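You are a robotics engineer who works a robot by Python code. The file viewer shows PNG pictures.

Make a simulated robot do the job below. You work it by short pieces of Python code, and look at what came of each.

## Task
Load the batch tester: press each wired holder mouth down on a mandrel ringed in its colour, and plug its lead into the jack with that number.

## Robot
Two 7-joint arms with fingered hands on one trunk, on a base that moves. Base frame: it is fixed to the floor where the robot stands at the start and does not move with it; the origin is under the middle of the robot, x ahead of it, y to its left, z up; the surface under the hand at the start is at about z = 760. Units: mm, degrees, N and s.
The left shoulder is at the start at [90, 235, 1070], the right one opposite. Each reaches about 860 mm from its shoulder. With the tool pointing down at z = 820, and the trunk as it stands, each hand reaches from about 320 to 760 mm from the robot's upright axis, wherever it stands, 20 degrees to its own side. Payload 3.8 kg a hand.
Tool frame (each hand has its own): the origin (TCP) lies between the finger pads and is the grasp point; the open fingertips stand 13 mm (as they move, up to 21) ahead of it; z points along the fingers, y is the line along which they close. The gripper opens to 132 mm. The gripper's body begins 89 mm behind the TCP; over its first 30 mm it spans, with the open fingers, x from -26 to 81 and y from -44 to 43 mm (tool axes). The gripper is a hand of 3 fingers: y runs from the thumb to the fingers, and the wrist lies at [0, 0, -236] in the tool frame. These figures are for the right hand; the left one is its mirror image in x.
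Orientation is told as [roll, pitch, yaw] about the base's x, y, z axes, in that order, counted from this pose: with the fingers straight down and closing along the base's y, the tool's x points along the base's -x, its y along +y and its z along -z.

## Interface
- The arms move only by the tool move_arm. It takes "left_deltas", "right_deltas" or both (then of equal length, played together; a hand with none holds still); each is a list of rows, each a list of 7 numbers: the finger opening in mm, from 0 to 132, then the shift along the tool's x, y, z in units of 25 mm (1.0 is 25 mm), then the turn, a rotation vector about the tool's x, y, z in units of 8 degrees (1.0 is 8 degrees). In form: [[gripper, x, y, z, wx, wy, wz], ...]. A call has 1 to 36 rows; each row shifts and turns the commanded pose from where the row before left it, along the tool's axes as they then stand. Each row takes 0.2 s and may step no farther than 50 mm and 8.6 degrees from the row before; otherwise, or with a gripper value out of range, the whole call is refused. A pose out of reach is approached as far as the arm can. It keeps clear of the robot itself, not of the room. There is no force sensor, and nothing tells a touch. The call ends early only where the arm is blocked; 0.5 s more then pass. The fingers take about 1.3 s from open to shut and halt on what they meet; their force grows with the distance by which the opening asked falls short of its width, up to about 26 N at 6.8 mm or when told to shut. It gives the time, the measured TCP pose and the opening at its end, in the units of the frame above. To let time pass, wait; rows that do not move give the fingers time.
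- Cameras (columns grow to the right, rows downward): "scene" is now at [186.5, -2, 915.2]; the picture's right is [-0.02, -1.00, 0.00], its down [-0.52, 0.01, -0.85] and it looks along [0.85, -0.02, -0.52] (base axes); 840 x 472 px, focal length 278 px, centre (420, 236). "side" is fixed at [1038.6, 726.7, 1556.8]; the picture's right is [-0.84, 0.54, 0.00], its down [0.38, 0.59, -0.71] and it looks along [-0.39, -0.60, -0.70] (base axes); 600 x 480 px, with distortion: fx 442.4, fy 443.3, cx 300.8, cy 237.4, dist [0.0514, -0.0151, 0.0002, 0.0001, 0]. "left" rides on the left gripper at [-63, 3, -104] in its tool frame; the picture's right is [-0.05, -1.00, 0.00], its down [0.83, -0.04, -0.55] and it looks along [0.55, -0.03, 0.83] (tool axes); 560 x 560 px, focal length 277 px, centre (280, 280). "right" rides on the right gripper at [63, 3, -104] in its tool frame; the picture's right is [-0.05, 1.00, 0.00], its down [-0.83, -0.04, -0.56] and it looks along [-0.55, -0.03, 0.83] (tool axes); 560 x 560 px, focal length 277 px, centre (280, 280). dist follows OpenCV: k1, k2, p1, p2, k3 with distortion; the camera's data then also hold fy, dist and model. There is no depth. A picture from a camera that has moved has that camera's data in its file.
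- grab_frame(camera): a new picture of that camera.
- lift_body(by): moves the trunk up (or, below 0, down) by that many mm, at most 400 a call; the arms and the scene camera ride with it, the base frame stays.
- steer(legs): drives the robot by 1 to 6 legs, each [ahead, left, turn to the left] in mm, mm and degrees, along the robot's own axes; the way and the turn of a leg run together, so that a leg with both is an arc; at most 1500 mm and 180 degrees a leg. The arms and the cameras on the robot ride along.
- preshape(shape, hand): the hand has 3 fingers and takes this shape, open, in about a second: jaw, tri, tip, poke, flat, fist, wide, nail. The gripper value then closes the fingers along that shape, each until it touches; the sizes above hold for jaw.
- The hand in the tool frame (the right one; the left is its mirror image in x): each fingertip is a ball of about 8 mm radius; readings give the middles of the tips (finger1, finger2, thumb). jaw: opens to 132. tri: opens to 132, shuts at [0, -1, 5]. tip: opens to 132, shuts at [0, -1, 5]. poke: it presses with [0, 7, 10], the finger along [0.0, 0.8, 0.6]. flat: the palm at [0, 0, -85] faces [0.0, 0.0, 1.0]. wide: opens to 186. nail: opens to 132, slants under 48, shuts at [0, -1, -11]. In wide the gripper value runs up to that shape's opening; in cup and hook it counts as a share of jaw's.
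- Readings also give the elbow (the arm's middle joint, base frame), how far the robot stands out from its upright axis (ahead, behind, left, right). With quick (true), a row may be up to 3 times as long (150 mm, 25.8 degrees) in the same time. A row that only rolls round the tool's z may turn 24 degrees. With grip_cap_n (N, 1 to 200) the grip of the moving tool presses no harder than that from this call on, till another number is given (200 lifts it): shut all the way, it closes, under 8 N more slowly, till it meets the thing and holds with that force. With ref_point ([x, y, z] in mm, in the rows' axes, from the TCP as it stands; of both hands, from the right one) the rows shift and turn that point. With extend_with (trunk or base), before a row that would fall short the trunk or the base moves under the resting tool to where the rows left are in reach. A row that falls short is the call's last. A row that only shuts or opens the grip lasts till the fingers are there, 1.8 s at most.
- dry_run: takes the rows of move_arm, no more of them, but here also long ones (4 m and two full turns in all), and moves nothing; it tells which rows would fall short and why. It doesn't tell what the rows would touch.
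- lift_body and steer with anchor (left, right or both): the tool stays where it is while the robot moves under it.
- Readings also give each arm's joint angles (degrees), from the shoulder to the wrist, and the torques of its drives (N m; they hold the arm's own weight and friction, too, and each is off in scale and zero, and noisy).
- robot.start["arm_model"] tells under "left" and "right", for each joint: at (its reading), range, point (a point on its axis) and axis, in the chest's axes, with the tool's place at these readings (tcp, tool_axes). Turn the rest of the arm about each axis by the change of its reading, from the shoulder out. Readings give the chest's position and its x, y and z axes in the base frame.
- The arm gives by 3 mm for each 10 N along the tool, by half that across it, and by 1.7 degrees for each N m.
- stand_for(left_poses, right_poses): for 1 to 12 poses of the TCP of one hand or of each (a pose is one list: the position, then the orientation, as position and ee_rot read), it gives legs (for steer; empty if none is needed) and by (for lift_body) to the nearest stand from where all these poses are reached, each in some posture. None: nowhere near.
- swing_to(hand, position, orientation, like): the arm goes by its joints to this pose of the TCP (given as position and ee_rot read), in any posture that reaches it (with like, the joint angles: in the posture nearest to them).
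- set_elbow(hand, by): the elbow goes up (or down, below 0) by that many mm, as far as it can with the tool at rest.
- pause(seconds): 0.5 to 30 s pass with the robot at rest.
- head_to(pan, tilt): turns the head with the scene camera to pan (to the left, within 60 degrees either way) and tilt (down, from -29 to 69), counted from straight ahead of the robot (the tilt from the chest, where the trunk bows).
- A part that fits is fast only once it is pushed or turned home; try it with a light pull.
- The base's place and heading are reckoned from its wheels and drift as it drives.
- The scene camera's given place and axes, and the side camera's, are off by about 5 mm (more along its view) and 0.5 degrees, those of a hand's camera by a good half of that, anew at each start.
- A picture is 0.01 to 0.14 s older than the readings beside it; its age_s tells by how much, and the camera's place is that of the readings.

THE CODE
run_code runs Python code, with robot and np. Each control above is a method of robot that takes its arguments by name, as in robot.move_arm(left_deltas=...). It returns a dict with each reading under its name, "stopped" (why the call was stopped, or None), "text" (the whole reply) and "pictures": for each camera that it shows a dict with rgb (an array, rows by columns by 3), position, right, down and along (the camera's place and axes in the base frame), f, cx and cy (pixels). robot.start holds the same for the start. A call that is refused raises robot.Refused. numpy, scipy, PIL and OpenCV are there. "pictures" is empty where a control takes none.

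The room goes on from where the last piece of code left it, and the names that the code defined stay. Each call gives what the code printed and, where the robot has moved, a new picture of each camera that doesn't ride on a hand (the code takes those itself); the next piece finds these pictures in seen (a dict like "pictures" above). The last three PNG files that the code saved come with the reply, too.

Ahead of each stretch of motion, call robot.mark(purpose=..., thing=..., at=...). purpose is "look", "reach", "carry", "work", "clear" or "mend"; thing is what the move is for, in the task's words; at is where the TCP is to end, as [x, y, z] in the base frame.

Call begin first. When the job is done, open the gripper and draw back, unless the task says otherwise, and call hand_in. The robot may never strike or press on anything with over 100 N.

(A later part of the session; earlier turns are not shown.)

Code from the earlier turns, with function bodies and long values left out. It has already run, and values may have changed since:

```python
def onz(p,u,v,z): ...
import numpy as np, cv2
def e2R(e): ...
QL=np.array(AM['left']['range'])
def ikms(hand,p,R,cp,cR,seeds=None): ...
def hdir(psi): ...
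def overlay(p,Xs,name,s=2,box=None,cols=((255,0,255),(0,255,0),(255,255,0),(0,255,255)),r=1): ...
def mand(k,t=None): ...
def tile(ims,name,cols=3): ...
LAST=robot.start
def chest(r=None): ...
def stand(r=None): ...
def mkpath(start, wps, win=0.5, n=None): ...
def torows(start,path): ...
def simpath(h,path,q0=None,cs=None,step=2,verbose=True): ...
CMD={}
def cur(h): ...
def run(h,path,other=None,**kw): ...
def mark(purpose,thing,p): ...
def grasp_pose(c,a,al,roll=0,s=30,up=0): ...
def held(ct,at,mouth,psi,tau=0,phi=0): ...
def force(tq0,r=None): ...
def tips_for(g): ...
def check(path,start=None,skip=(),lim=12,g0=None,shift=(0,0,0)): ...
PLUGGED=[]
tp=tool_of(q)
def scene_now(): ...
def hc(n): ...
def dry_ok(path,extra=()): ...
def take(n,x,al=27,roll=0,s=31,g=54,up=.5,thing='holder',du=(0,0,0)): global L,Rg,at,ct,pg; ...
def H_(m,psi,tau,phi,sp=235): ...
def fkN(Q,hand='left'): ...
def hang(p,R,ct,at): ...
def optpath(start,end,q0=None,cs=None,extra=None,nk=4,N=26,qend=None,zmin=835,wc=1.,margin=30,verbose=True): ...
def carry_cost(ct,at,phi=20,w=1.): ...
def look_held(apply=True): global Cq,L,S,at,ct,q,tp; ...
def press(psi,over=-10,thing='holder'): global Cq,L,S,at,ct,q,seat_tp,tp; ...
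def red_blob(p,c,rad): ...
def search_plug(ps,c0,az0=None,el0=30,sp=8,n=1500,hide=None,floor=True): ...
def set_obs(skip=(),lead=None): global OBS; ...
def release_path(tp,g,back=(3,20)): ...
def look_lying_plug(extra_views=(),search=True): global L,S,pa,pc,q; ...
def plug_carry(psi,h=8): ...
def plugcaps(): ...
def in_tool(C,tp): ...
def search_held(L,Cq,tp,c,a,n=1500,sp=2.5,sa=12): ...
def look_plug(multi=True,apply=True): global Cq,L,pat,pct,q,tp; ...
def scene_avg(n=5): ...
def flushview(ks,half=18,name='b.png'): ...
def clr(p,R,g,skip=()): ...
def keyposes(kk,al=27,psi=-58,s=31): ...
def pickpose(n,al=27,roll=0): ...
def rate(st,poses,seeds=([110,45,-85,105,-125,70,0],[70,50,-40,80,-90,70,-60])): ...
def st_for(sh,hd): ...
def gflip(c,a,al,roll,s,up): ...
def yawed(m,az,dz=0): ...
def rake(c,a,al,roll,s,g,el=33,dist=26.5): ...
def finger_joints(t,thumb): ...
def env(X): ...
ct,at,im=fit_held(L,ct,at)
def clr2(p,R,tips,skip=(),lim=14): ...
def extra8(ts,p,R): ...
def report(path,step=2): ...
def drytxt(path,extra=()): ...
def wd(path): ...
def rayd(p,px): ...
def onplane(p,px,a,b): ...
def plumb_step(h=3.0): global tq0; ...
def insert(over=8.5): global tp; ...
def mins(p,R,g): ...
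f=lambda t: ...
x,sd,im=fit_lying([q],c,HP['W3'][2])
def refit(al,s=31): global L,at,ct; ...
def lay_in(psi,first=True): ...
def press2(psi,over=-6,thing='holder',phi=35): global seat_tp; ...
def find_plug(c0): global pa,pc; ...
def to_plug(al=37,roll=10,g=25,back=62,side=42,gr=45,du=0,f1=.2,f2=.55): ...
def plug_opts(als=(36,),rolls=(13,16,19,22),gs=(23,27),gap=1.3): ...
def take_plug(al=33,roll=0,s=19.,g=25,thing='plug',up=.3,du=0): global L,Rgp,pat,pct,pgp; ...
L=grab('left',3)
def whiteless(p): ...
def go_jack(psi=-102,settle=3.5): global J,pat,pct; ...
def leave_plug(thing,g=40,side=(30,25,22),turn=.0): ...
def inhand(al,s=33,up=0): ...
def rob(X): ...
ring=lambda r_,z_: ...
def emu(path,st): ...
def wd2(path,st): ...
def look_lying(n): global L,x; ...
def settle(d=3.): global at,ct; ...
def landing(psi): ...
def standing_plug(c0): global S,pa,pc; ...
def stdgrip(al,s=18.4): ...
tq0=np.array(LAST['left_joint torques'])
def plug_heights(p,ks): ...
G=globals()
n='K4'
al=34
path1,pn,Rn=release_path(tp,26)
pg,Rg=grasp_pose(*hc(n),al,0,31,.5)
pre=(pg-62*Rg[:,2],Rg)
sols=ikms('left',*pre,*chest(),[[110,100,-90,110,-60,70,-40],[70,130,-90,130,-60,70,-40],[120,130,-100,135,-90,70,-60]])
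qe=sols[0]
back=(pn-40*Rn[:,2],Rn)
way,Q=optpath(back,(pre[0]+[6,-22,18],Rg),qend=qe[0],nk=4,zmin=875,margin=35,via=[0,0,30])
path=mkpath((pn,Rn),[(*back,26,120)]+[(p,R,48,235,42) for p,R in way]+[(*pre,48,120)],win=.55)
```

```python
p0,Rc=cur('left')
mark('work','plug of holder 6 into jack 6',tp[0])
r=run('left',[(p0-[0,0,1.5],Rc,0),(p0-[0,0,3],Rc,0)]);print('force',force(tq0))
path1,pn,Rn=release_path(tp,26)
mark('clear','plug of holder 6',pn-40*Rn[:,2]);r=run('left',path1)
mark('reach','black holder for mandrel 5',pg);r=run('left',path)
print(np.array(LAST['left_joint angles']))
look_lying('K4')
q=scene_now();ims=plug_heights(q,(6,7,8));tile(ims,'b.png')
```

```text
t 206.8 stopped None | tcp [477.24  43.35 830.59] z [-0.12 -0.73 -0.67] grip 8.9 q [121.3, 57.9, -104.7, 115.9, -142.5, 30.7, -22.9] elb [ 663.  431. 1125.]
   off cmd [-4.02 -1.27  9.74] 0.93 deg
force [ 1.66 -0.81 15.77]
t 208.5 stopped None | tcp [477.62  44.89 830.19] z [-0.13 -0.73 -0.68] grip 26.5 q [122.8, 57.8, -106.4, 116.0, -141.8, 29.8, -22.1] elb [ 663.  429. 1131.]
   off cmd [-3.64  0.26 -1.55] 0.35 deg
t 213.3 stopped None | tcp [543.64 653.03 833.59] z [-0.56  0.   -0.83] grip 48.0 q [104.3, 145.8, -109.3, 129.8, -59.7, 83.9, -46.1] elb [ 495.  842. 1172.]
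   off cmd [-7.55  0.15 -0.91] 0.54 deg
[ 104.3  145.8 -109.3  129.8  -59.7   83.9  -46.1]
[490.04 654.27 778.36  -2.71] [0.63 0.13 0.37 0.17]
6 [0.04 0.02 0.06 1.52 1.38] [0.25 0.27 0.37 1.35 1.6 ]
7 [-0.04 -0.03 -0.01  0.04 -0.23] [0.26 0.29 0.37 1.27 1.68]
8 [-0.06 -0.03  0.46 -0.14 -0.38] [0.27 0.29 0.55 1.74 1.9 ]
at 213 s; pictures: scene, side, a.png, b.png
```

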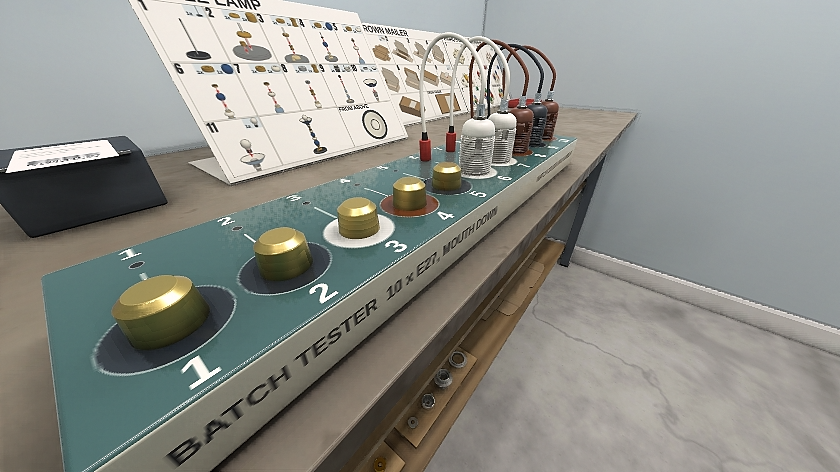

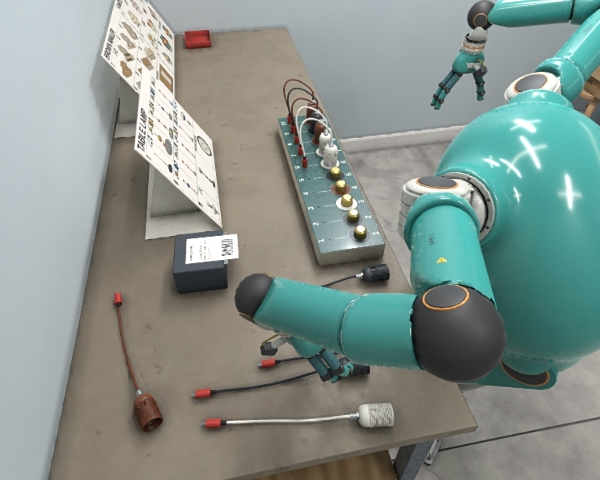

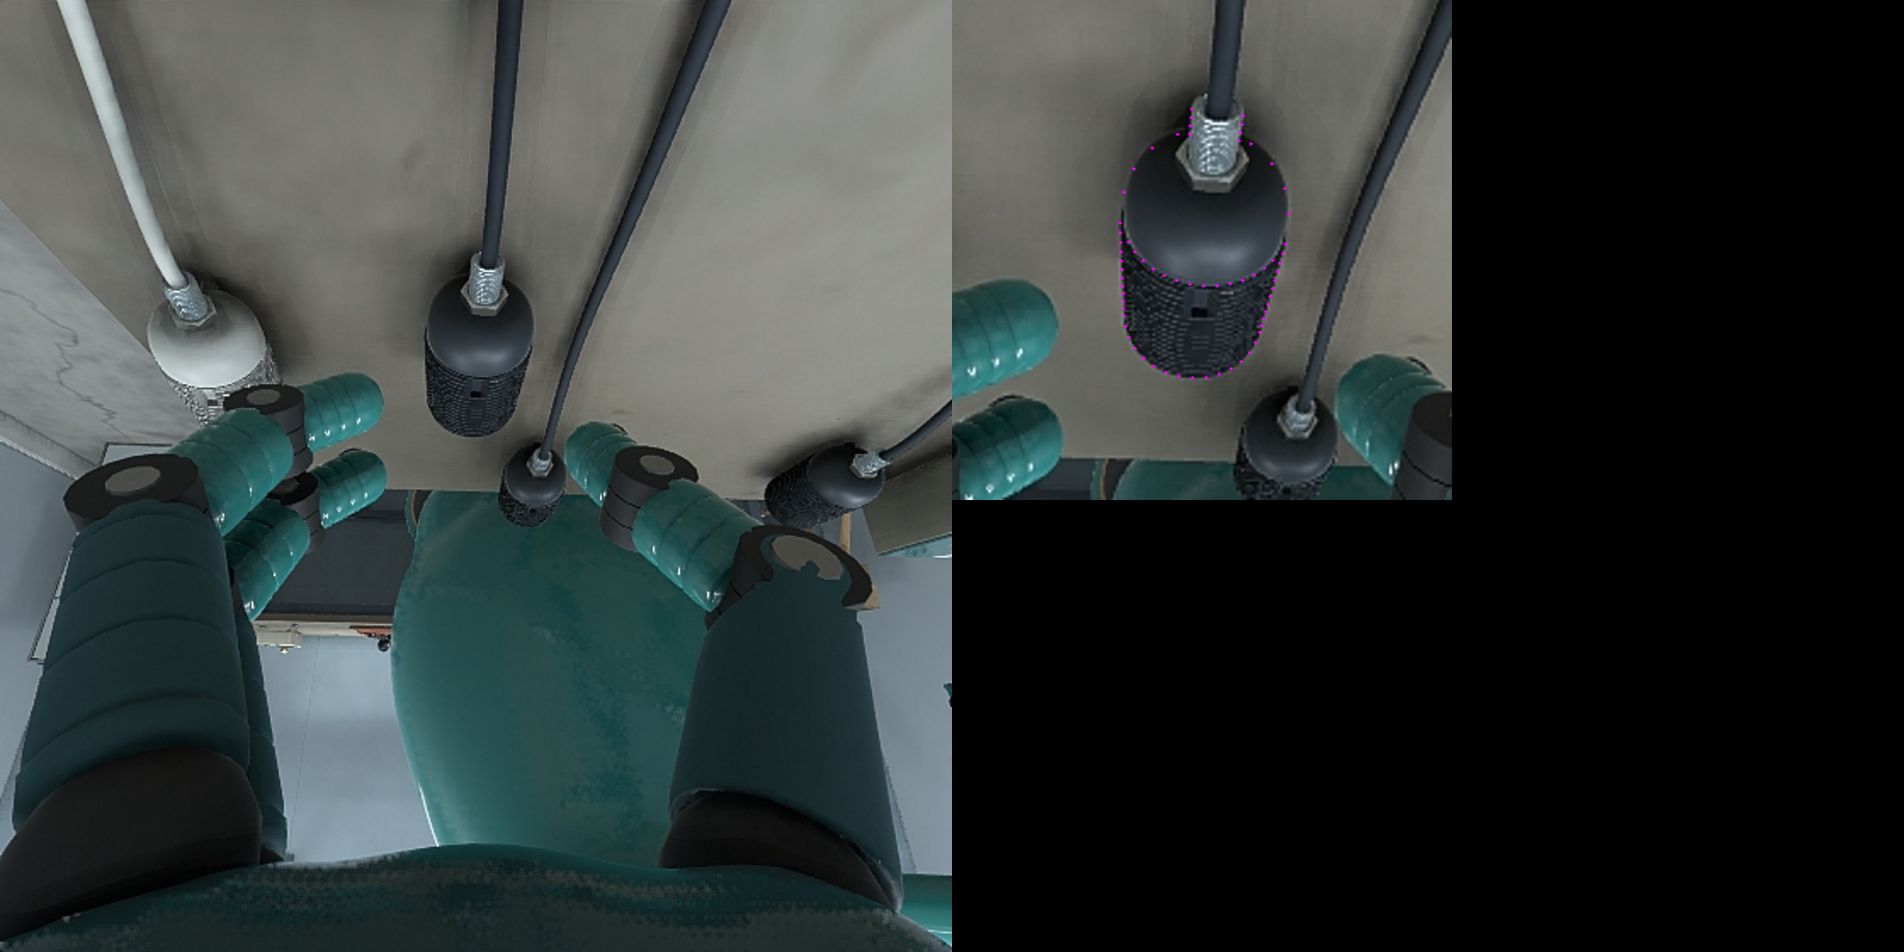

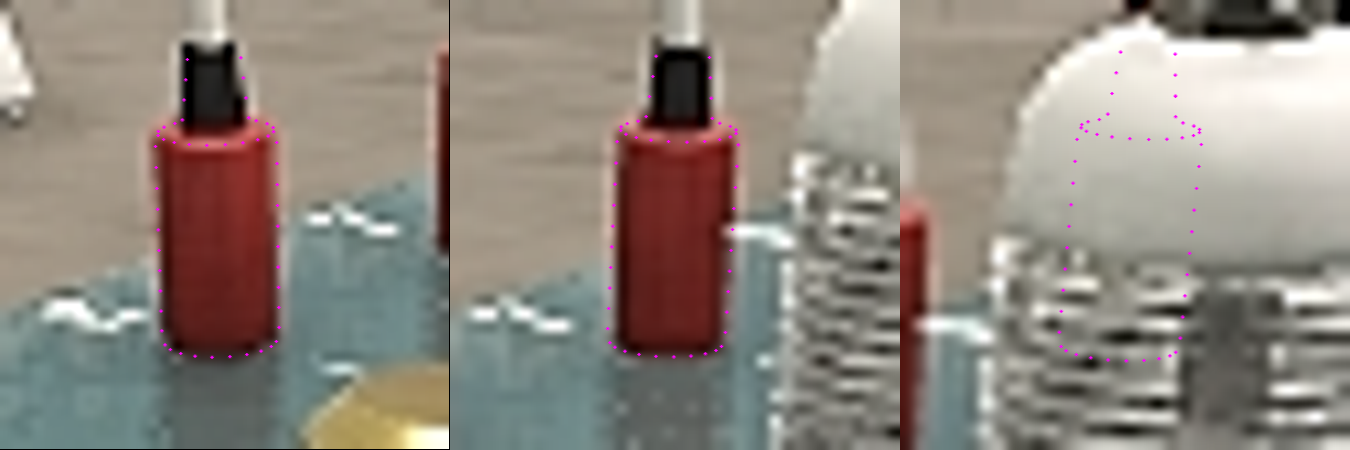

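```python
print(LAST['text'][:700])
for px in [(549,440),(560,390),(577,345),(600,280),(630,210),(665,120)]:
    print(px,[np.round(onz(L,px[0]/1.7,px[1]/1.7,z),1) for z in (762.2,770)])
c,a=x[:3].copy(),hdir(x[3])
for g in (44,46,48):
    p_,R_=grasp_pose(c,a,34,0,31.5,1.0);t=tips_for(g);print(g,np.round([p_+R_@tt for tt in t],1).tolist())
print(drytxt([(p_+30*-R_[:,2],R_,48),(p_,R_,48)]))
```

```text
time: 213.3
left_position: [747.9, 407.5, 834.0]
left_ee_rot: [-0.4, 33.8, -21.8]
left_gripper_width: 48.0
left_shape: jaw
left_fingertips: [[-12.1, 31.9, 4.7], [11.8, 32.1, 5.9], [-0.7, -32.9, 3.7]]
left_joint angles: [104.3, 145.8, -109.3, 129.8, -59.7, 83.9, -46.1]
left_joint torques: [-1.55, 2.88, 5.36, -0.19, 0.28, 0.49, -0.05]
left_elbow: [770.1, 601.3, 1172.9]
right_position: [-37.5, -73.5, 898.7]
right_ee_rot: [0.1, 0.0, -106.2]
right_gripper_width: 131.8
right_shape: jaw
right_fingertips: [[12.0, 74.1, 5.1], [-11.8, 73.7, 4.2], [0.5, -75.4, 3.8]]
right_joint angles: [95.9, 130.0, -75.0, 123.7, 109.1, -77.3, -38.2]
right_joint torques: [1.96, 5.18, 4.36, -0.67, 0.05, -0.1, -0.16]
rig
(549, 440) [array([421.9, 609.5, 762.2]), array([437.1, 612.3, 770. ])]
(560, 390) [array([473.6, 613. , 762.2]), array([485.6, 615.6, 770. ])]
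(577, 345) [array([506.8, 612.4, 762.2]), array([516.6, 615.1, 770. ])]
(600, 280) [array([541.2, 612.4, 762.2]), array([548.8, 615. , 770. ])]
(630, 210) [array([567.4, 610.8, 762.2]), array([573.4, 613.5, 770. ])]
(665, 120) [array([591.2, 610.3, 762.2]), array([595.7, 613. , 770. ])]
44 [[532.8, 682.6, 772.6], [512.9, 683.5, 786.0], [520.4, 622.2, 779.9]]
46 [[532.9, 683.6, 772.6], [513.0, 684.5, 786.0], [520.4, 621.2, 779.9]]
48 [[532.9, 684.6, 772.6], [513.0, 685.5, 786.0], [520.4, 620.2, 779.9]]
every row is in reach
at 213 s; pictures: scene, side
```

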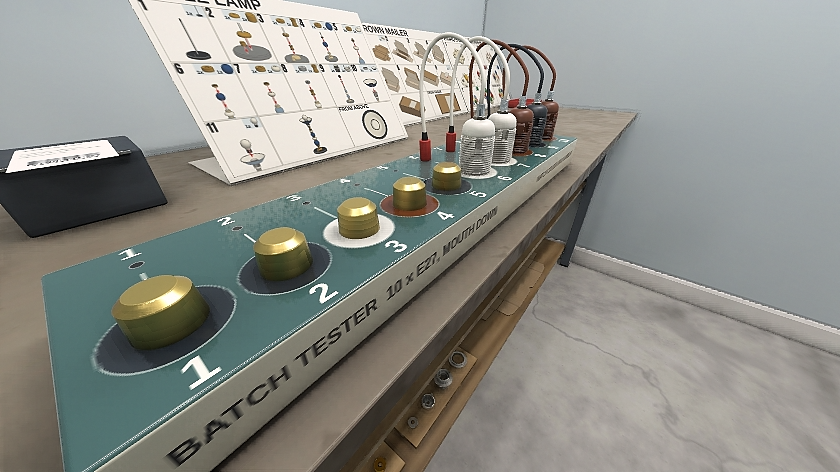

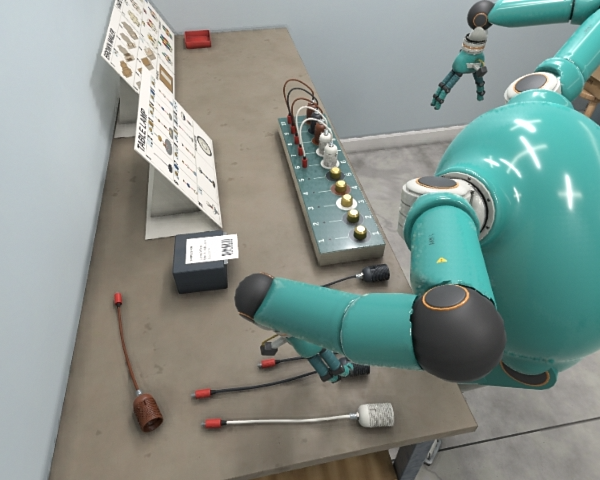

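```python
im=take('K4',x,34,0,31.5,47,up=.7,thing='black holder for mandrel 5')
print(ct,at,np.degrees(np.arcsin(-at[2])))
tile([overlay(L,[],None,1.5),im],'a.png')
```

```text
hand clearance {'table': (4.4, 4, [-12, 32, 5])}
7 rows: every row is in reach
t 215.8 stopped None | tcp [515.2  651.83 782.99] z [-0.56  0.02 -0.83] grip 32.1 q [94.3, 139.8, -114.2, 133.6, -63.1, 68.1, -47.7] elb [ 521.  818. 1187.]
   off cmd [-8.93 -0.82 -0.14] 0.57 deg
[[-11.5, 24.4, 4.2], [11.4, 23.6, 4.9], [0.3, -25.1, 4.4]]
held change [-0.7  -0.46  0.92 -0.42 -0.25] sd [0.46 0.08 0.53 0.25 0.15] -> [25.15 -0.59 23.63] [-0.83  0.   -0.55] alpha 33.6 mid [ 0.16 -0.46  7.04]
[25.15 -0.59 23.63] [-0.83  0.   -0.55] 33.58246366147643
at 216 s; pictures: scene, side, a.png
```

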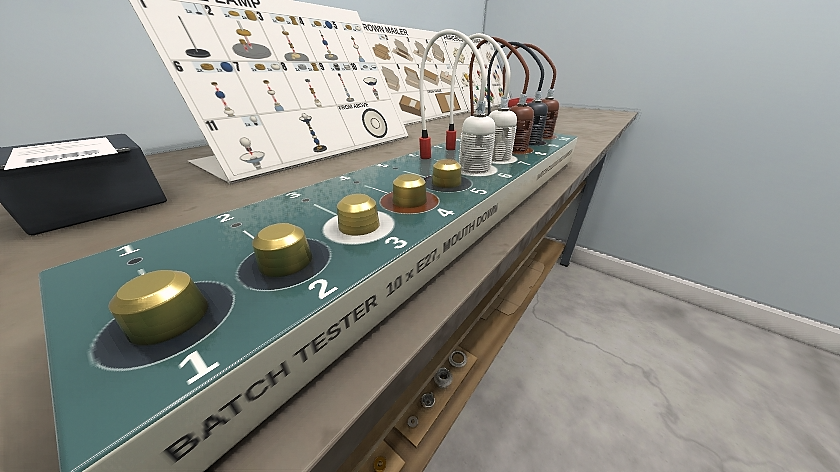

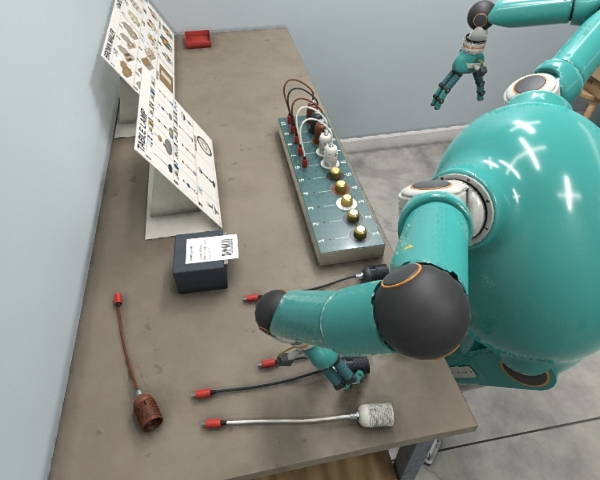

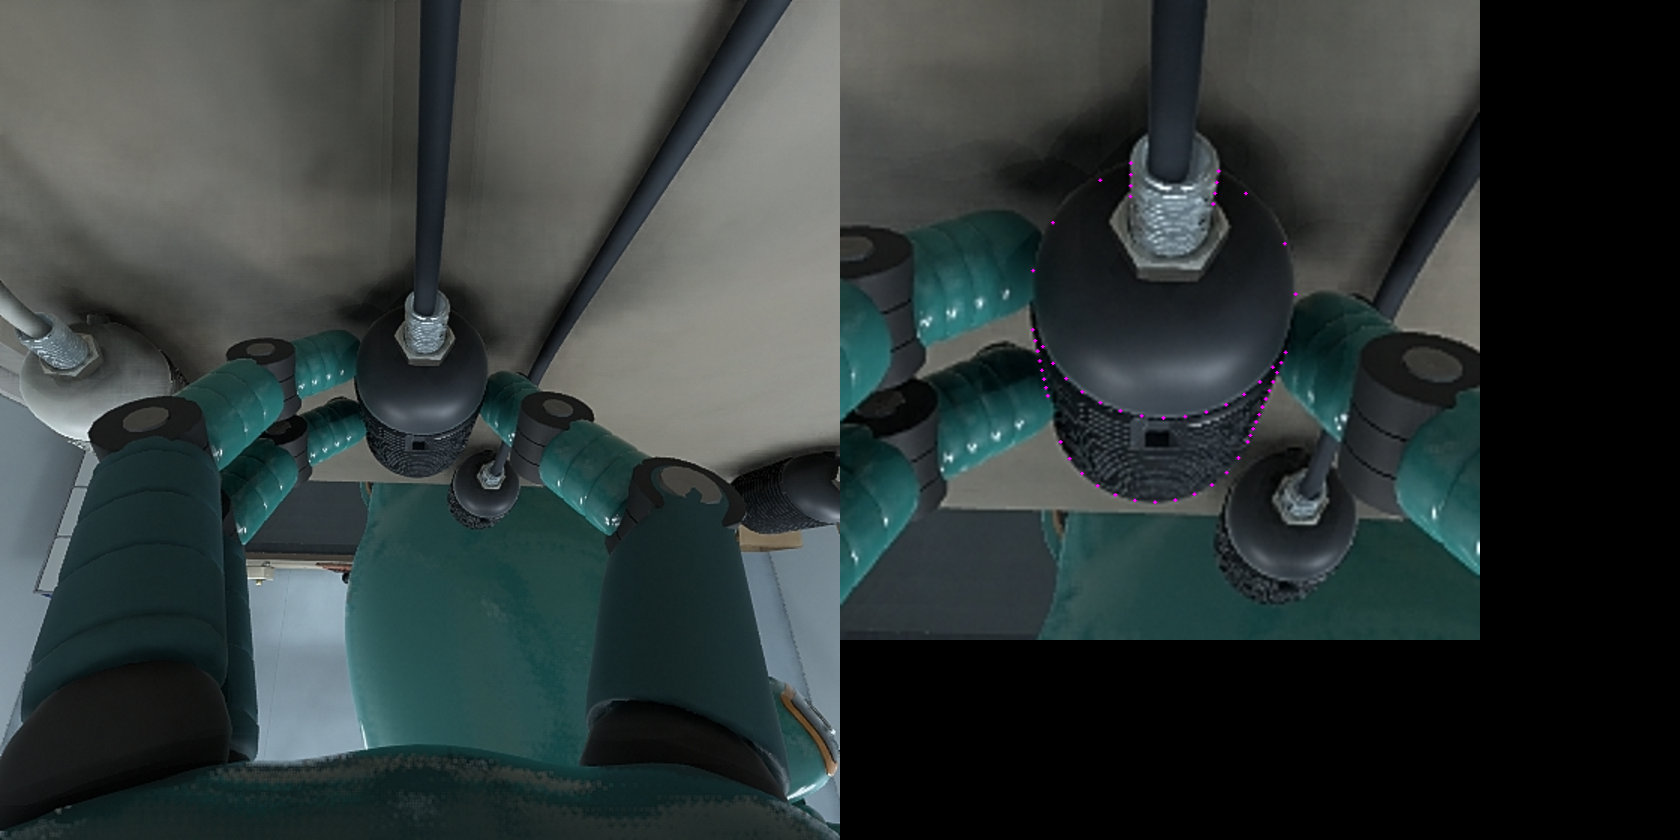

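```python
k=5;M=mand(k);set_obs();ct0,at0=ct.copy(),at.copy();settle(1.5)
def carry5(w,psi=-56):
    return mkpath(cur('left'),[(pg+[8,0,42],Rg,0,150)]+w+landing(psi),win=.5)
w=[H_([575,630,905],-3,82,0),H_([615,575,1000],-2,72,2),H_([615,460,1050],0,64,10),H_([570,315,1035],-5,55,20),H_([510,195,985],-18,42,24),H_([468,148,925],-33,26,31,200)]
path=carry5(w)
report(path);print(wd(path));check(path);simpath('left',path,step=3);print(drytxt(path))
```

```text
0 [525. 653. 787.] tau 89 az -2 plug [679. 646. 548.] box 245
2 [544. 649. 837.] tau 88 az -2 plug [700. 643. 599.] box 242
4 [599. 631. 907.] tau 82 az -0 plug [760. 629. 676.] box 228
6 [634. 593. 984.] tau 75 az 1 plug [801. 597. 762.] box 196
8 [ 644.  527. 1041.] tau 68 az 5 plug [818. 542. 827.] box 141
10 [ 633.  441. 1067.] tau 62 az 11 plug [807. 475. 862.] box 78
12 [ 602.  354. 1060.] tau 56 az 18 plug [772. 405. 864.] box 27
14 [ 563.  272. 1038.] tau 49 az 21 plug [730. 333. 852.] box 15
16 [ 522.  204. 1006.] tau 40 az 24 plug [685. 272. 833.] box 15
18 [487. 169. 967.] tau 29 az 28 plug [636. 243. 810.] box 72
20 [456. 149. 921.] tau 20 az 33 plug [591. 231. 775.] tester 77
22 [433. 135. 882.] tau 15 az 38 plug [555. 224. 743.] tester 41
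24 [418. 121. 872.] tau 11 az 36 plug [540. 204. 737.] tester 26
26 [412. 115. 870.] tau 10 az 35 plug [535. 194. 737.] tester 21
[309, 317, 356, 385, 400, 395, 366, 337, 319, 298, 290, 294, 305, 309]
hand clearance {'table': (5.8, 0, [-12, 24, 5])}
2 [544. 649. 837.] [  90.  144. -100.  131.  -55.   77.  -51.] e0.0 ('table', 'cam', 110) [ 503.  820. 1209.]
5 [619. 614. 945.] [101. 145. -81. 120. -48.  96. -43.] e0.0 ('trunk', 'upper', 172) [ 499.  831. 1192.]
8 [ 644.  527. 1041.] [102. 134. -57. 115. -45. 102. -21.] e0.0 ('trunk', 'upper', 183) [ 549.  802. 1191.]
11 [ 618.  397. 1064.] [110. 114. -45. 122. -54.  95.  10.] e0.0 ('trunk', 'upper', 194) [ 626.  732. 1173.]
14 [ 563.  272. 1038.] [116.  89. -48. 133. -78.  92.  36.] e0.0 ('trunk', 'upper', 193) [ 680.  603. 1161.]
17 [504. 185. 987.] [ 119.   64.  -60.  139. -109.   99.   48.] e0.0 ('trunk', 'fore', 108) [ 673.  461. 1138.]
20 [456. 149. 921.] [ 123.   47.  -84.  141. -133.  102.   51.] e0.0 ('trunk', 'fore', 46) [ 632.  374. 1127.]
23 [425. 129. 875.] [ 123.   38.  -96.  138. -145.  101.   49.] e0.0 ('trunk', 'fore', 28) [ 601.  334. 1113.]
26 [412. 115. 870.] [ 125.   36.  -98.  136. -146.   98.   45.] e0.0 ('trunk', 'fore', 30) [ 592.  326. 1117.]
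every row is in reach
at 216 s; pictures: scene, side
```

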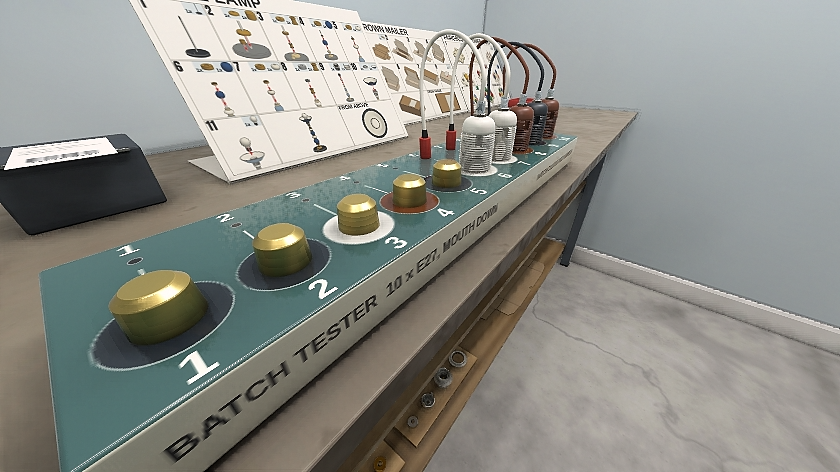

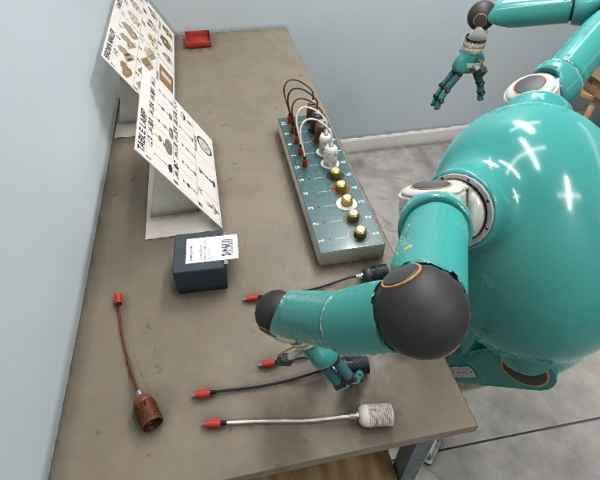

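```python
w=[H_([575,630,905],-3,82,0),H_([612,575,1005],-2,72,2),H_([610,460,1062],0,64,10),H_([565,315,1058],-5,56,20),H_([507,195,1003],-17,44,24),H_([468,146,928],-32,27,31,200)]
path=carry5(w)
report(path);print(wd(path));simpath('left',path,step=3);print(drytxt(path,[H_(M+[0,0,-7],-56,0,0)[:3]]))
```

```text
0 [525. 653. 787.] tau 89 az -2 plug [679. 646. 548.] box 245
2 [544. 649. 836.] tau 88 az -2 plug [699. 643. 598.] box 242
4 [597. 632. 905.] tau 83 az -0 plug [757. 630. 673.] box 229
6 [630. 597. 981.] tau 76 az 1 plug [797. 600. 758.] box 199
8 [ 641.  537. 1043.] tau 69 az 5 plug [814. 550. 829.] box 149
10 [ 632.  456. 1079.] tau 63 az 11 plug [806. 487. 872.] box 93
12 [ 603.  370. 1081.] tau 58 az 17 plug [774. 418. 882.] box 48
14 [ 568.  289. 1065.] tau 52 az 21 plug [735. 349. 875.] box 38
16 [ 528.  217. 1032.] tau 44 az 23 plug [693. 284. 852.] box 16
18 [496. 177. 987.] tau 33 az 26 plug [651. 249. 823.] box 56
20 [467. 153. 941.] tau 24 az 32 plug [607. 233. 790.] tester 93
22 [442. 141. 896.] tau 17 az 37 plug [569. 227. 755.] tester 55
24 [425. 129. 874.] tau 13 az 38 plug [546. 216. 737.] tester 32
26 [414. 116. 871.] tau 10 az 35 plug [536. 196. 737.] tester 22
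[309, 316, 354, 383, 401, 404, 381, 356, 334, 308, 294, 292, 299, 309]
2 [544. 649. 836.] [  89.  144. -100.  131.  -55.   77.  -51.] e0.0 ('table', 'cam', 109) [ 503.  820. 1209.]
5 [616. 617. 942.] [100. 145. -82. 121. -48.  95. -43.] e0.0 ('trunk', 'upper', 171) [ 498.  831. 1193.]
8 [ 641.  537. 1043.] [102. 135. -57. 115. -44. 103. -23.] e0.0 ('trunk', 'upper', 181) [ 542.  806. 1194.]
11 [ 619.  413. 1082.] [110. 115. -43. 119. -51. 100.   9.] e0.0 ('trunk', 'upper', 194) [ 623.  736. 1175.]
14 [ 568.  289. 1065.] [118.  91. -45. 129. -72.  94.  34.] e0.0 ('trunk', 'upper', 194) [ 676.  619. 1167.]
17 [ 511.  194. 1010.] [ 120.   67.  -56.  136. -101.   97.   47.] e0.0 ('trunk', 'fore', 129) [ 677.  482. 1150.]
20 [467. 153. 941.] [ 122.   51.  -78.  141. -128.  102.   51.] e0.0 ('trunk', 'fore', 60) [ 643.  392. 1133.]
23 [433. 135. 882.] [ 124.   39.  -95.  139. -143.  102.   51.] e0.0 ('trunk', 'fore', 29) [ 606.  340. 1118.]
26 [414. 116. 871.] [ 125.   36.  -98.  136. -146.   98.   46.] e0.0 ('trunk', 'fore', 30) [ 592.  326. 1120.]
27 [412. 115. 870.] [ 125.   36.  -99.  136. -146.   97.   45.] e0.0 ('trunk', 'fore', 30) [ 591.  326. 1121.]
every row is in reach
at 216 s; pictures: scene, side
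```

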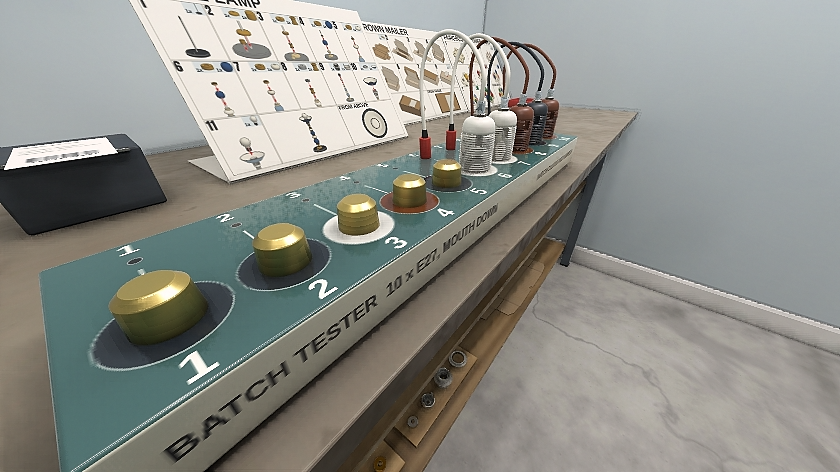

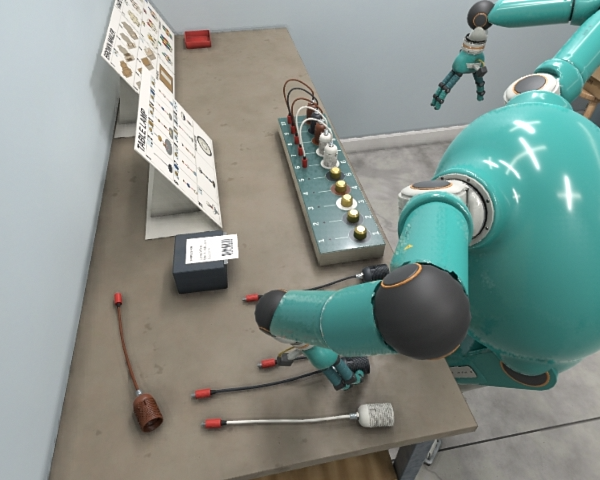

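```python
w[4]=H_([505,192,1008],-17,44,24);path=carry5(w);dry_ok(path)
mark('carry','black holder to mandrel 5',held(ct,at,M+[0,0,1],-56)[0]);r=run('left',path);print(r['left_fingertips'])
look_held();tq0=np.array(LAST['left_joint torques'])
```

```text
28 rows: every row is in reach
t 217.3 stopped None | tcp [569.93 639.08 875.79] z [-0.5  -0.01 -0.87] grip 30.4 q [92.3, 146.6, -92.2, 128.3, -51.0, 83.5, -49.3] elb [ 488.  829. 1209.]
   off cmd [157.44 523.92   5.29] 92.68 deg
[[-11.2, 23.8, 4.6], [11.8, 21.9, 5.4], [-0.3, -24.3, 4.3]]
held change [-0.35  0.66 -0.01  0.1  -0.65] sd [0.51 0.08 0.59 0.28 0.17] -> [24.32 -0.26 24.31] [-0.82  0.02 -0.58] alpha 35.2 mid [-0.2   0.2   7.03]
locate n 178 true-cmd [-2.83  0.9   6.74 -0.01 -0.   -0.05] pic-cmd [157.81 524.53   8.16] sd [0.58 0.55 0.55]
mouth-M [ 1.61  5.92 34.48] axis [0.15 0.11 0.98]
at 217 s; pictures: scene, side, a.png, b.png
```

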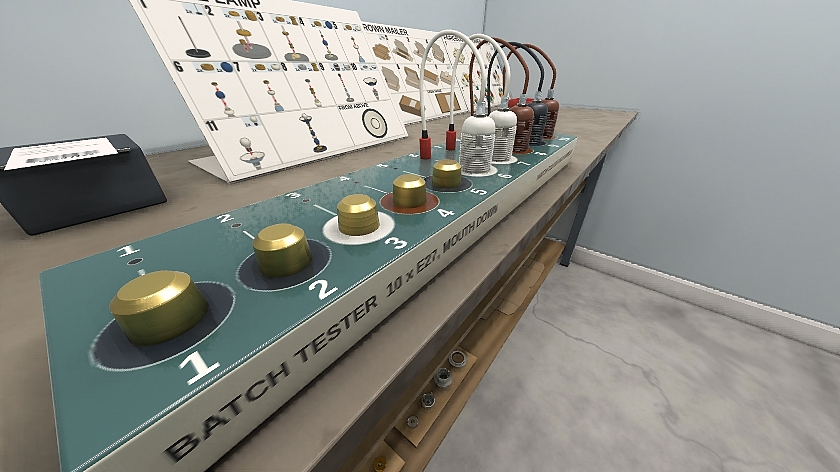

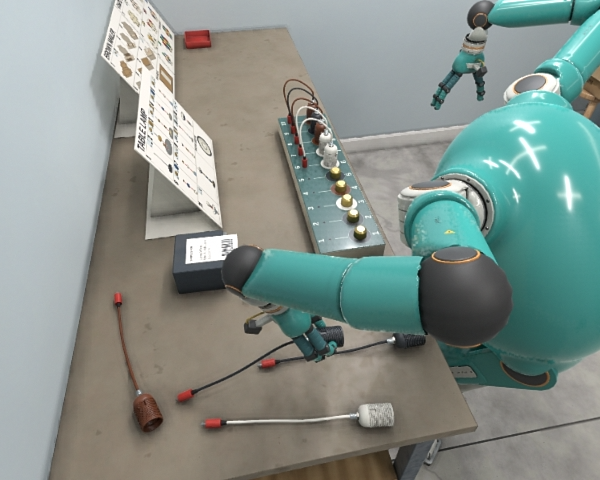

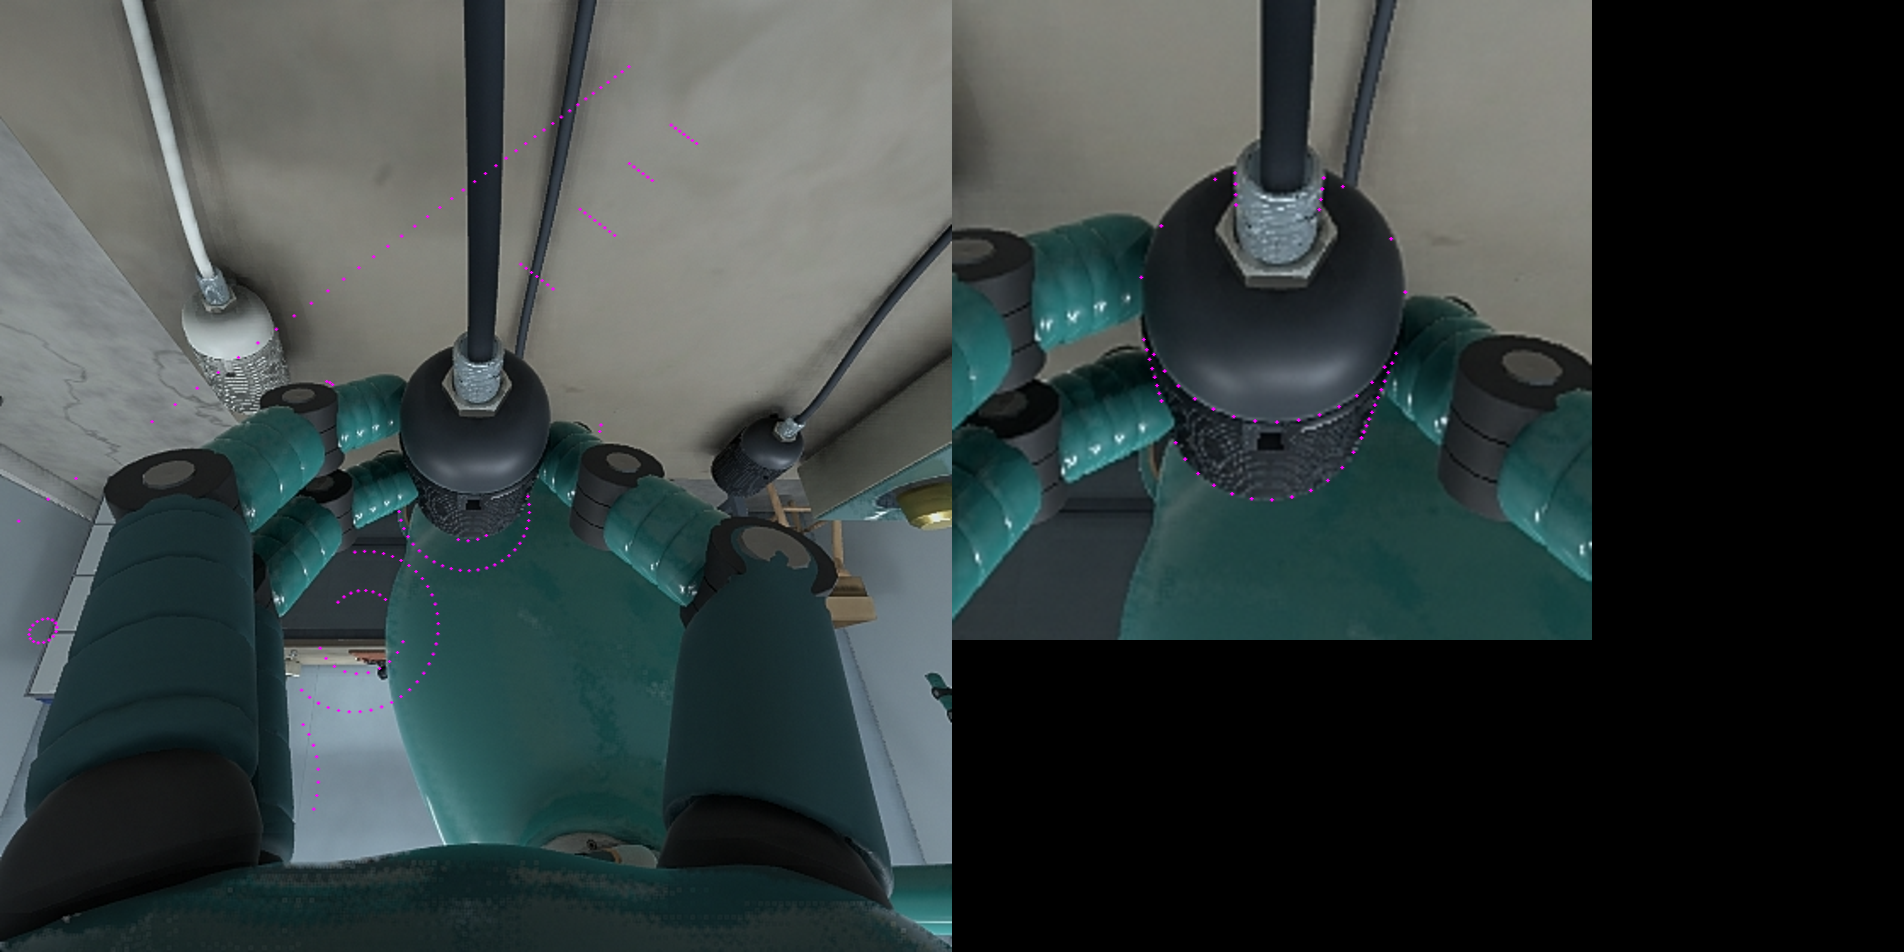

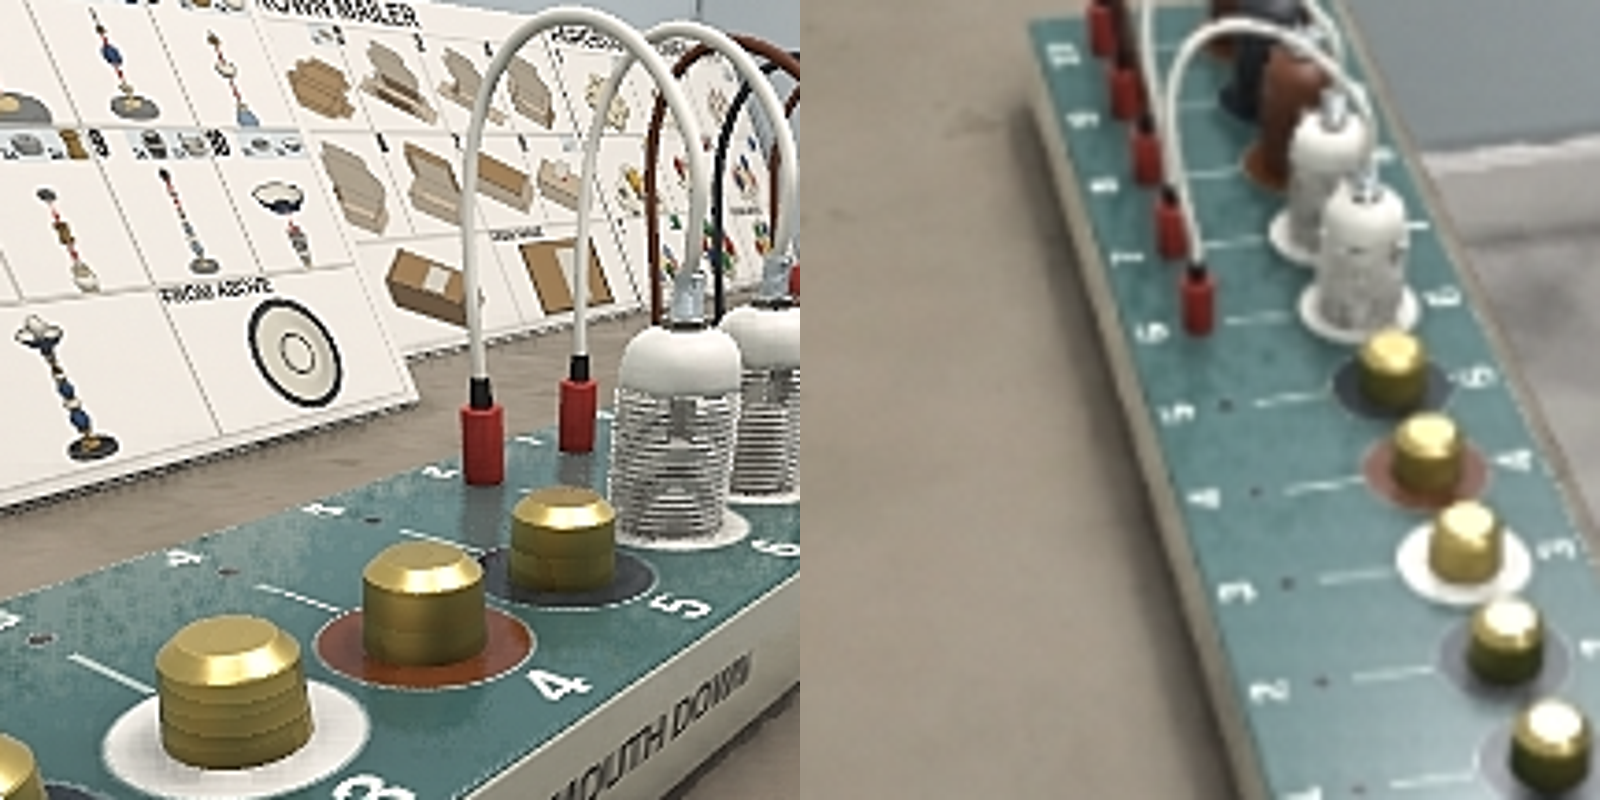

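```python
print(r['text'][-1800:]); print([k_ for k_ in r.keys()])
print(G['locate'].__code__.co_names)
```

```text
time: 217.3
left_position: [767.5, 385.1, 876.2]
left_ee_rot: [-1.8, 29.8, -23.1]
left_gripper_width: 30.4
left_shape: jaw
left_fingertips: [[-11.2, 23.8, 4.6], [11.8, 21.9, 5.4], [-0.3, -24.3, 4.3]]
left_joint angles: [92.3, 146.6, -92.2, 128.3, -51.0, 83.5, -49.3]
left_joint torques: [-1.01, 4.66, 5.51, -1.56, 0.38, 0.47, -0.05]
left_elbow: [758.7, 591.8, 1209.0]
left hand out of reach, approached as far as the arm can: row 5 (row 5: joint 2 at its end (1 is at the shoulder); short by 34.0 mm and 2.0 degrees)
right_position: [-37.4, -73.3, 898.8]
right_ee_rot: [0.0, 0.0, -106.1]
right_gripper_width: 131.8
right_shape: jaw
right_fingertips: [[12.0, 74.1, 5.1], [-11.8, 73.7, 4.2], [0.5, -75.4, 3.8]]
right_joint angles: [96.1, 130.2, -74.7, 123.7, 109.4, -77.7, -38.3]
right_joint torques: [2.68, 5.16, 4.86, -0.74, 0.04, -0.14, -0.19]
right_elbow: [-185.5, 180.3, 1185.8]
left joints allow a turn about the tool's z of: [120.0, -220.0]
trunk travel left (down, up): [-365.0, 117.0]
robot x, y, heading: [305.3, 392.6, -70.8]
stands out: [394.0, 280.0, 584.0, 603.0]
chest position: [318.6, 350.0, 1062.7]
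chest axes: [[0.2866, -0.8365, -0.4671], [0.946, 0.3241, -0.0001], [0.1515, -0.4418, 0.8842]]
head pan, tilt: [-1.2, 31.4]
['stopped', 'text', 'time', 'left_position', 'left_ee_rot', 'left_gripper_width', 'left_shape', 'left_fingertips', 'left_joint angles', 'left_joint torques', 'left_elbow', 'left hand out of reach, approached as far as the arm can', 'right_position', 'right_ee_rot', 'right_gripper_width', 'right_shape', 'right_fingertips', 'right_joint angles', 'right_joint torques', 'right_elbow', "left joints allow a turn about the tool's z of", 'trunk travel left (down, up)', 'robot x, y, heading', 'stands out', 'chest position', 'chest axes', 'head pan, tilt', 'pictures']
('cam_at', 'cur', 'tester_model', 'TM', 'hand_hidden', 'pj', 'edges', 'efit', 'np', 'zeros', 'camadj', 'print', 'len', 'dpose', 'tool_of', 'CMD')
at 217 s; pictures: none, as the robot has not moved
```

```python
CMD.pop('left',None)
d=robot.dry_run(left_deltas=[[0,0,0,0,0,0,0]]);print(d['text'][:400])
Rw=e2R(r['left_ee_rot']);print([np.round(np.array(r['left_position'])+Rw@t,1) for t in np.array(r['left_fingertips'])])
_run0=run
def run(h,path,other=None,**kw):
    r=_run0(h,path,other,**kw)
    sh=[k_ for k_ in r if 'out of reach' in k_ or 'short' in k_]
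    if sh:
        CMD.pop(h,None);print('SHORT',r[sh[0]]);raise RuntimeError('fell short')
    return r
print(cur('left'))
w=[H_([590,570,960],-4,77,0),H_([607,520,1025],-2,69,4),H_([605,440,1062],0,63,11),H_([565,315,1058],-5,56,20),H_([505,192,1008],-17,44,24),H_([468,146,928],-32,27,31,200)]
path=mkpath(cur('left'),w+landing(-56),win=.5)
report(path);print(wd(path));simpath('left',path,step=1);print(drytxt(path,[H_(M+[0,0,-7],-56,0,0)[:3]]))
```

```text
every row is in reach
left fingertips at the last pose, as now bent (base frame): [[783.0, 402.0, 867.0], [764.0, 409.0, 879.0], [756.0, 362.0, 875.0]]
[array([783.3, 404.1, 866. ]), array([763.8, 410.3, 876.8]), array([756.5, 363.2, 873. ])]
(array([569.93, 639.08, 875.79]), array([[-0.87,  0.02, -0.5 ],
       [ 0.03,  1.  , -0.01],
       [ 0.5 , -0.03, -0.87]]))
0 [572. 636. 881.] tau 84 az -0 plug [732. 635. 647.] box 234
2 [601. 597. 935.] tau 80 az -0 plug [765. 597. 707.] box 196
4 [ 628.  548. 1005.] tau 73 az 2 plug [798. 553. 786.] box 152
6 [ 634.  483. 1063.] tau 66 az 7 plug [809. 506. 853.] box 106
8 [ 615.  401. 1082.] tau 60 az 14 plug [788. 443. 880.] box 60
10 [ 582.  318. 1076.] tau 55 az 20 plug [751. 375. 882.] box 45
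12 [ 542.  242. 1050.] tau 48 az 22 plug [709. 306. 866.] box 29
14 [ 507.  189. 1011.] tau 38 az 25 plug [669. 259. 840.] box 36
16 [478. 160. 962.] tau 28 az 30 plug [625. 238. 806.] box 84
18 [452. 146. 916.] tau 20 az 34 plug [586. 229. 770.] tester 72
20 [432. 134. 881.] tau 15 az 38 plug [554. 224. 742.] tester 40
22 [417. 121. 872.] tau 11 az 36 plug [540. 204. 737.] tester 26
24 [412. 115. 870.] tau 10 az 35 plug [535. 194. 737.] tester 21
[333, 354, 384, 401, 392, 368, 345, 323, 300, 292, 296, 305, 310]
0 [572. 636. 881.] [ 92. 147. -91. 128. -50.  84. -49.] e0.0 ('table', 'cam', 160) [ 491.  825. 1211.]
1 [584. 621. 902.] [ 95. 146. -87. 127. -49.  88. -46.] e0.0 ('trunk', 'upper', 171) [ 494.  828. 1203.]
2 [601. 597. 935.] [102. 143. -82. 124. -48.  94. -39.] e0.0 ('trunk', 'upper', 174) [ 507.  830. 1187.]
3 [617. 573. 969.] [109. 140. -77. 121. -47.  99. -32.] e0.0 ('trunk', 'upper', 178) [ 527.  825. 1173.]
4 [ 628.  548. 1005.] [110. 136. -69. 119. -46. 102. -26.] e0.0 ('trunk', 'upper', 181) [ 544.  814. 1175.]
5 [ 634.  520. 1038.] [106. 132. -58. 117. -44. 102. -19.] e0.0 ('trunk', 'upper', 184) [ 558.  800. 1184.]
6 [ 634.  483. 1063.] [103. 127. -48. 116. -45. 102. -10.] e0.0 ('trunk', 'upper', 188) [ 579.  780. 1187.]
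7 [ 628.  443. 1078.] [103. 120. -41. 116. -48. 101.   1.] e0.0 ('trunk', 'upper', 192) [ 606.  754. 1182.]
8 [ 615.  401. 1082.] [105. 112. -38. 119. -52. 100.  11.] e0.0 ('trunk', 'upper', 195) [ 631.  725. 1174.]
9 [ 600.  358. 1081.] [108. 104. -37. 122. -58.  98.  20.] e0.0 ('trunk', 'upper', 196) [ 654.  688. 1167.]
10 [ 582.  318. 1076.] [112.  96. -38. 125. -66.  97.  28.] e0.0 ('trunk', 'upper', 196) [ 671.  646. 1162.]
11 [ 563.  279. 1064.] [114.  87. -41. 129. -74.  97.  35.] e0.0 ('trunk', 'upper', 193) [ 682.  599. 1158.]
12 [ 542.  242. 1050.] [116.  79. -44. 131. -83.  97.  40.] e0.0 ('trunk', 'fore', 180) [ 686.  549. 1153.]
13 [ 523.  209. 1033.] [117.  71. -49. 133. -93.  99.  44.] e0.0 ('trunk', 'fore', 154) [ 682.  503. 1147.]
14 [ 507.  189. 1011.] [ 118.   65.  -54.  136. -102.  100.   46.] e0.0 ('trunk', 'fore', 126) [ 676.  469. 1139.]
15 [493. 174. 986.] [ 119.   60.  -62.  139. -112.  101.   47.] e0.0 ('trunk', 'fore', 99) [ 666.  440. 1136.]
16 [478. 160. 962.] [ 121.   55.  -71.  140. -121.  101.   49.] e0.0 ('trunk', 'fore', 76) [ 654.  413. 1136.]
17 [465. 152. 939.] [ 123.   50.  -79.  141. -128.  101.   50.] e0.0 ('trunk', 'fore', 58) [ 640.  390. 1136.]
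18 [452. 146. 916.] [ 124.   46.  -87.  141. -134.  101.   52.] e0.0 ('trunk', 'fore', 44) [ 626.  369. 1135.]
19 [441. 140. 895.] [ 126.   42.  -94.  140. -139.  101.   53.] e0.0 ('trunk', 'fore', 33) [ 611.  350. 1133.]
20 [432. 134. 881.] [ 126.   39.  -97.  139. -143.  100.   52.] e0.0 ('trunk', 'fore', 28) [ 601.  338. 1128.]
21 [424. 128. 874.] [ 126.   37.  -99.  138. -144.   99.   51.] e0.0 ('trunk', 'fore', 28) [ 595.  331. 1127.]
22 [417. 121. 872.] [ 127.   36. -100.  137. -145.   97.   49.] e0.0 ('trunk', 'fore', 29) [ 589.  327. 1131.]
23 [413. 116. 871.] [ 128.   35. -101.  136. -145.   96.   47.] e0.0 ('trunk', 'fore', 30) [ 585.  324. 1133.]
24 [412. 115. 870.] [ 128.   35. -101.  136. -145.   95.   47.] e0.0 ('trunk', 'fore', 30) [ 584.  323. 1135.]
every row is in reach
at 217 s; pictures: scene, side
```

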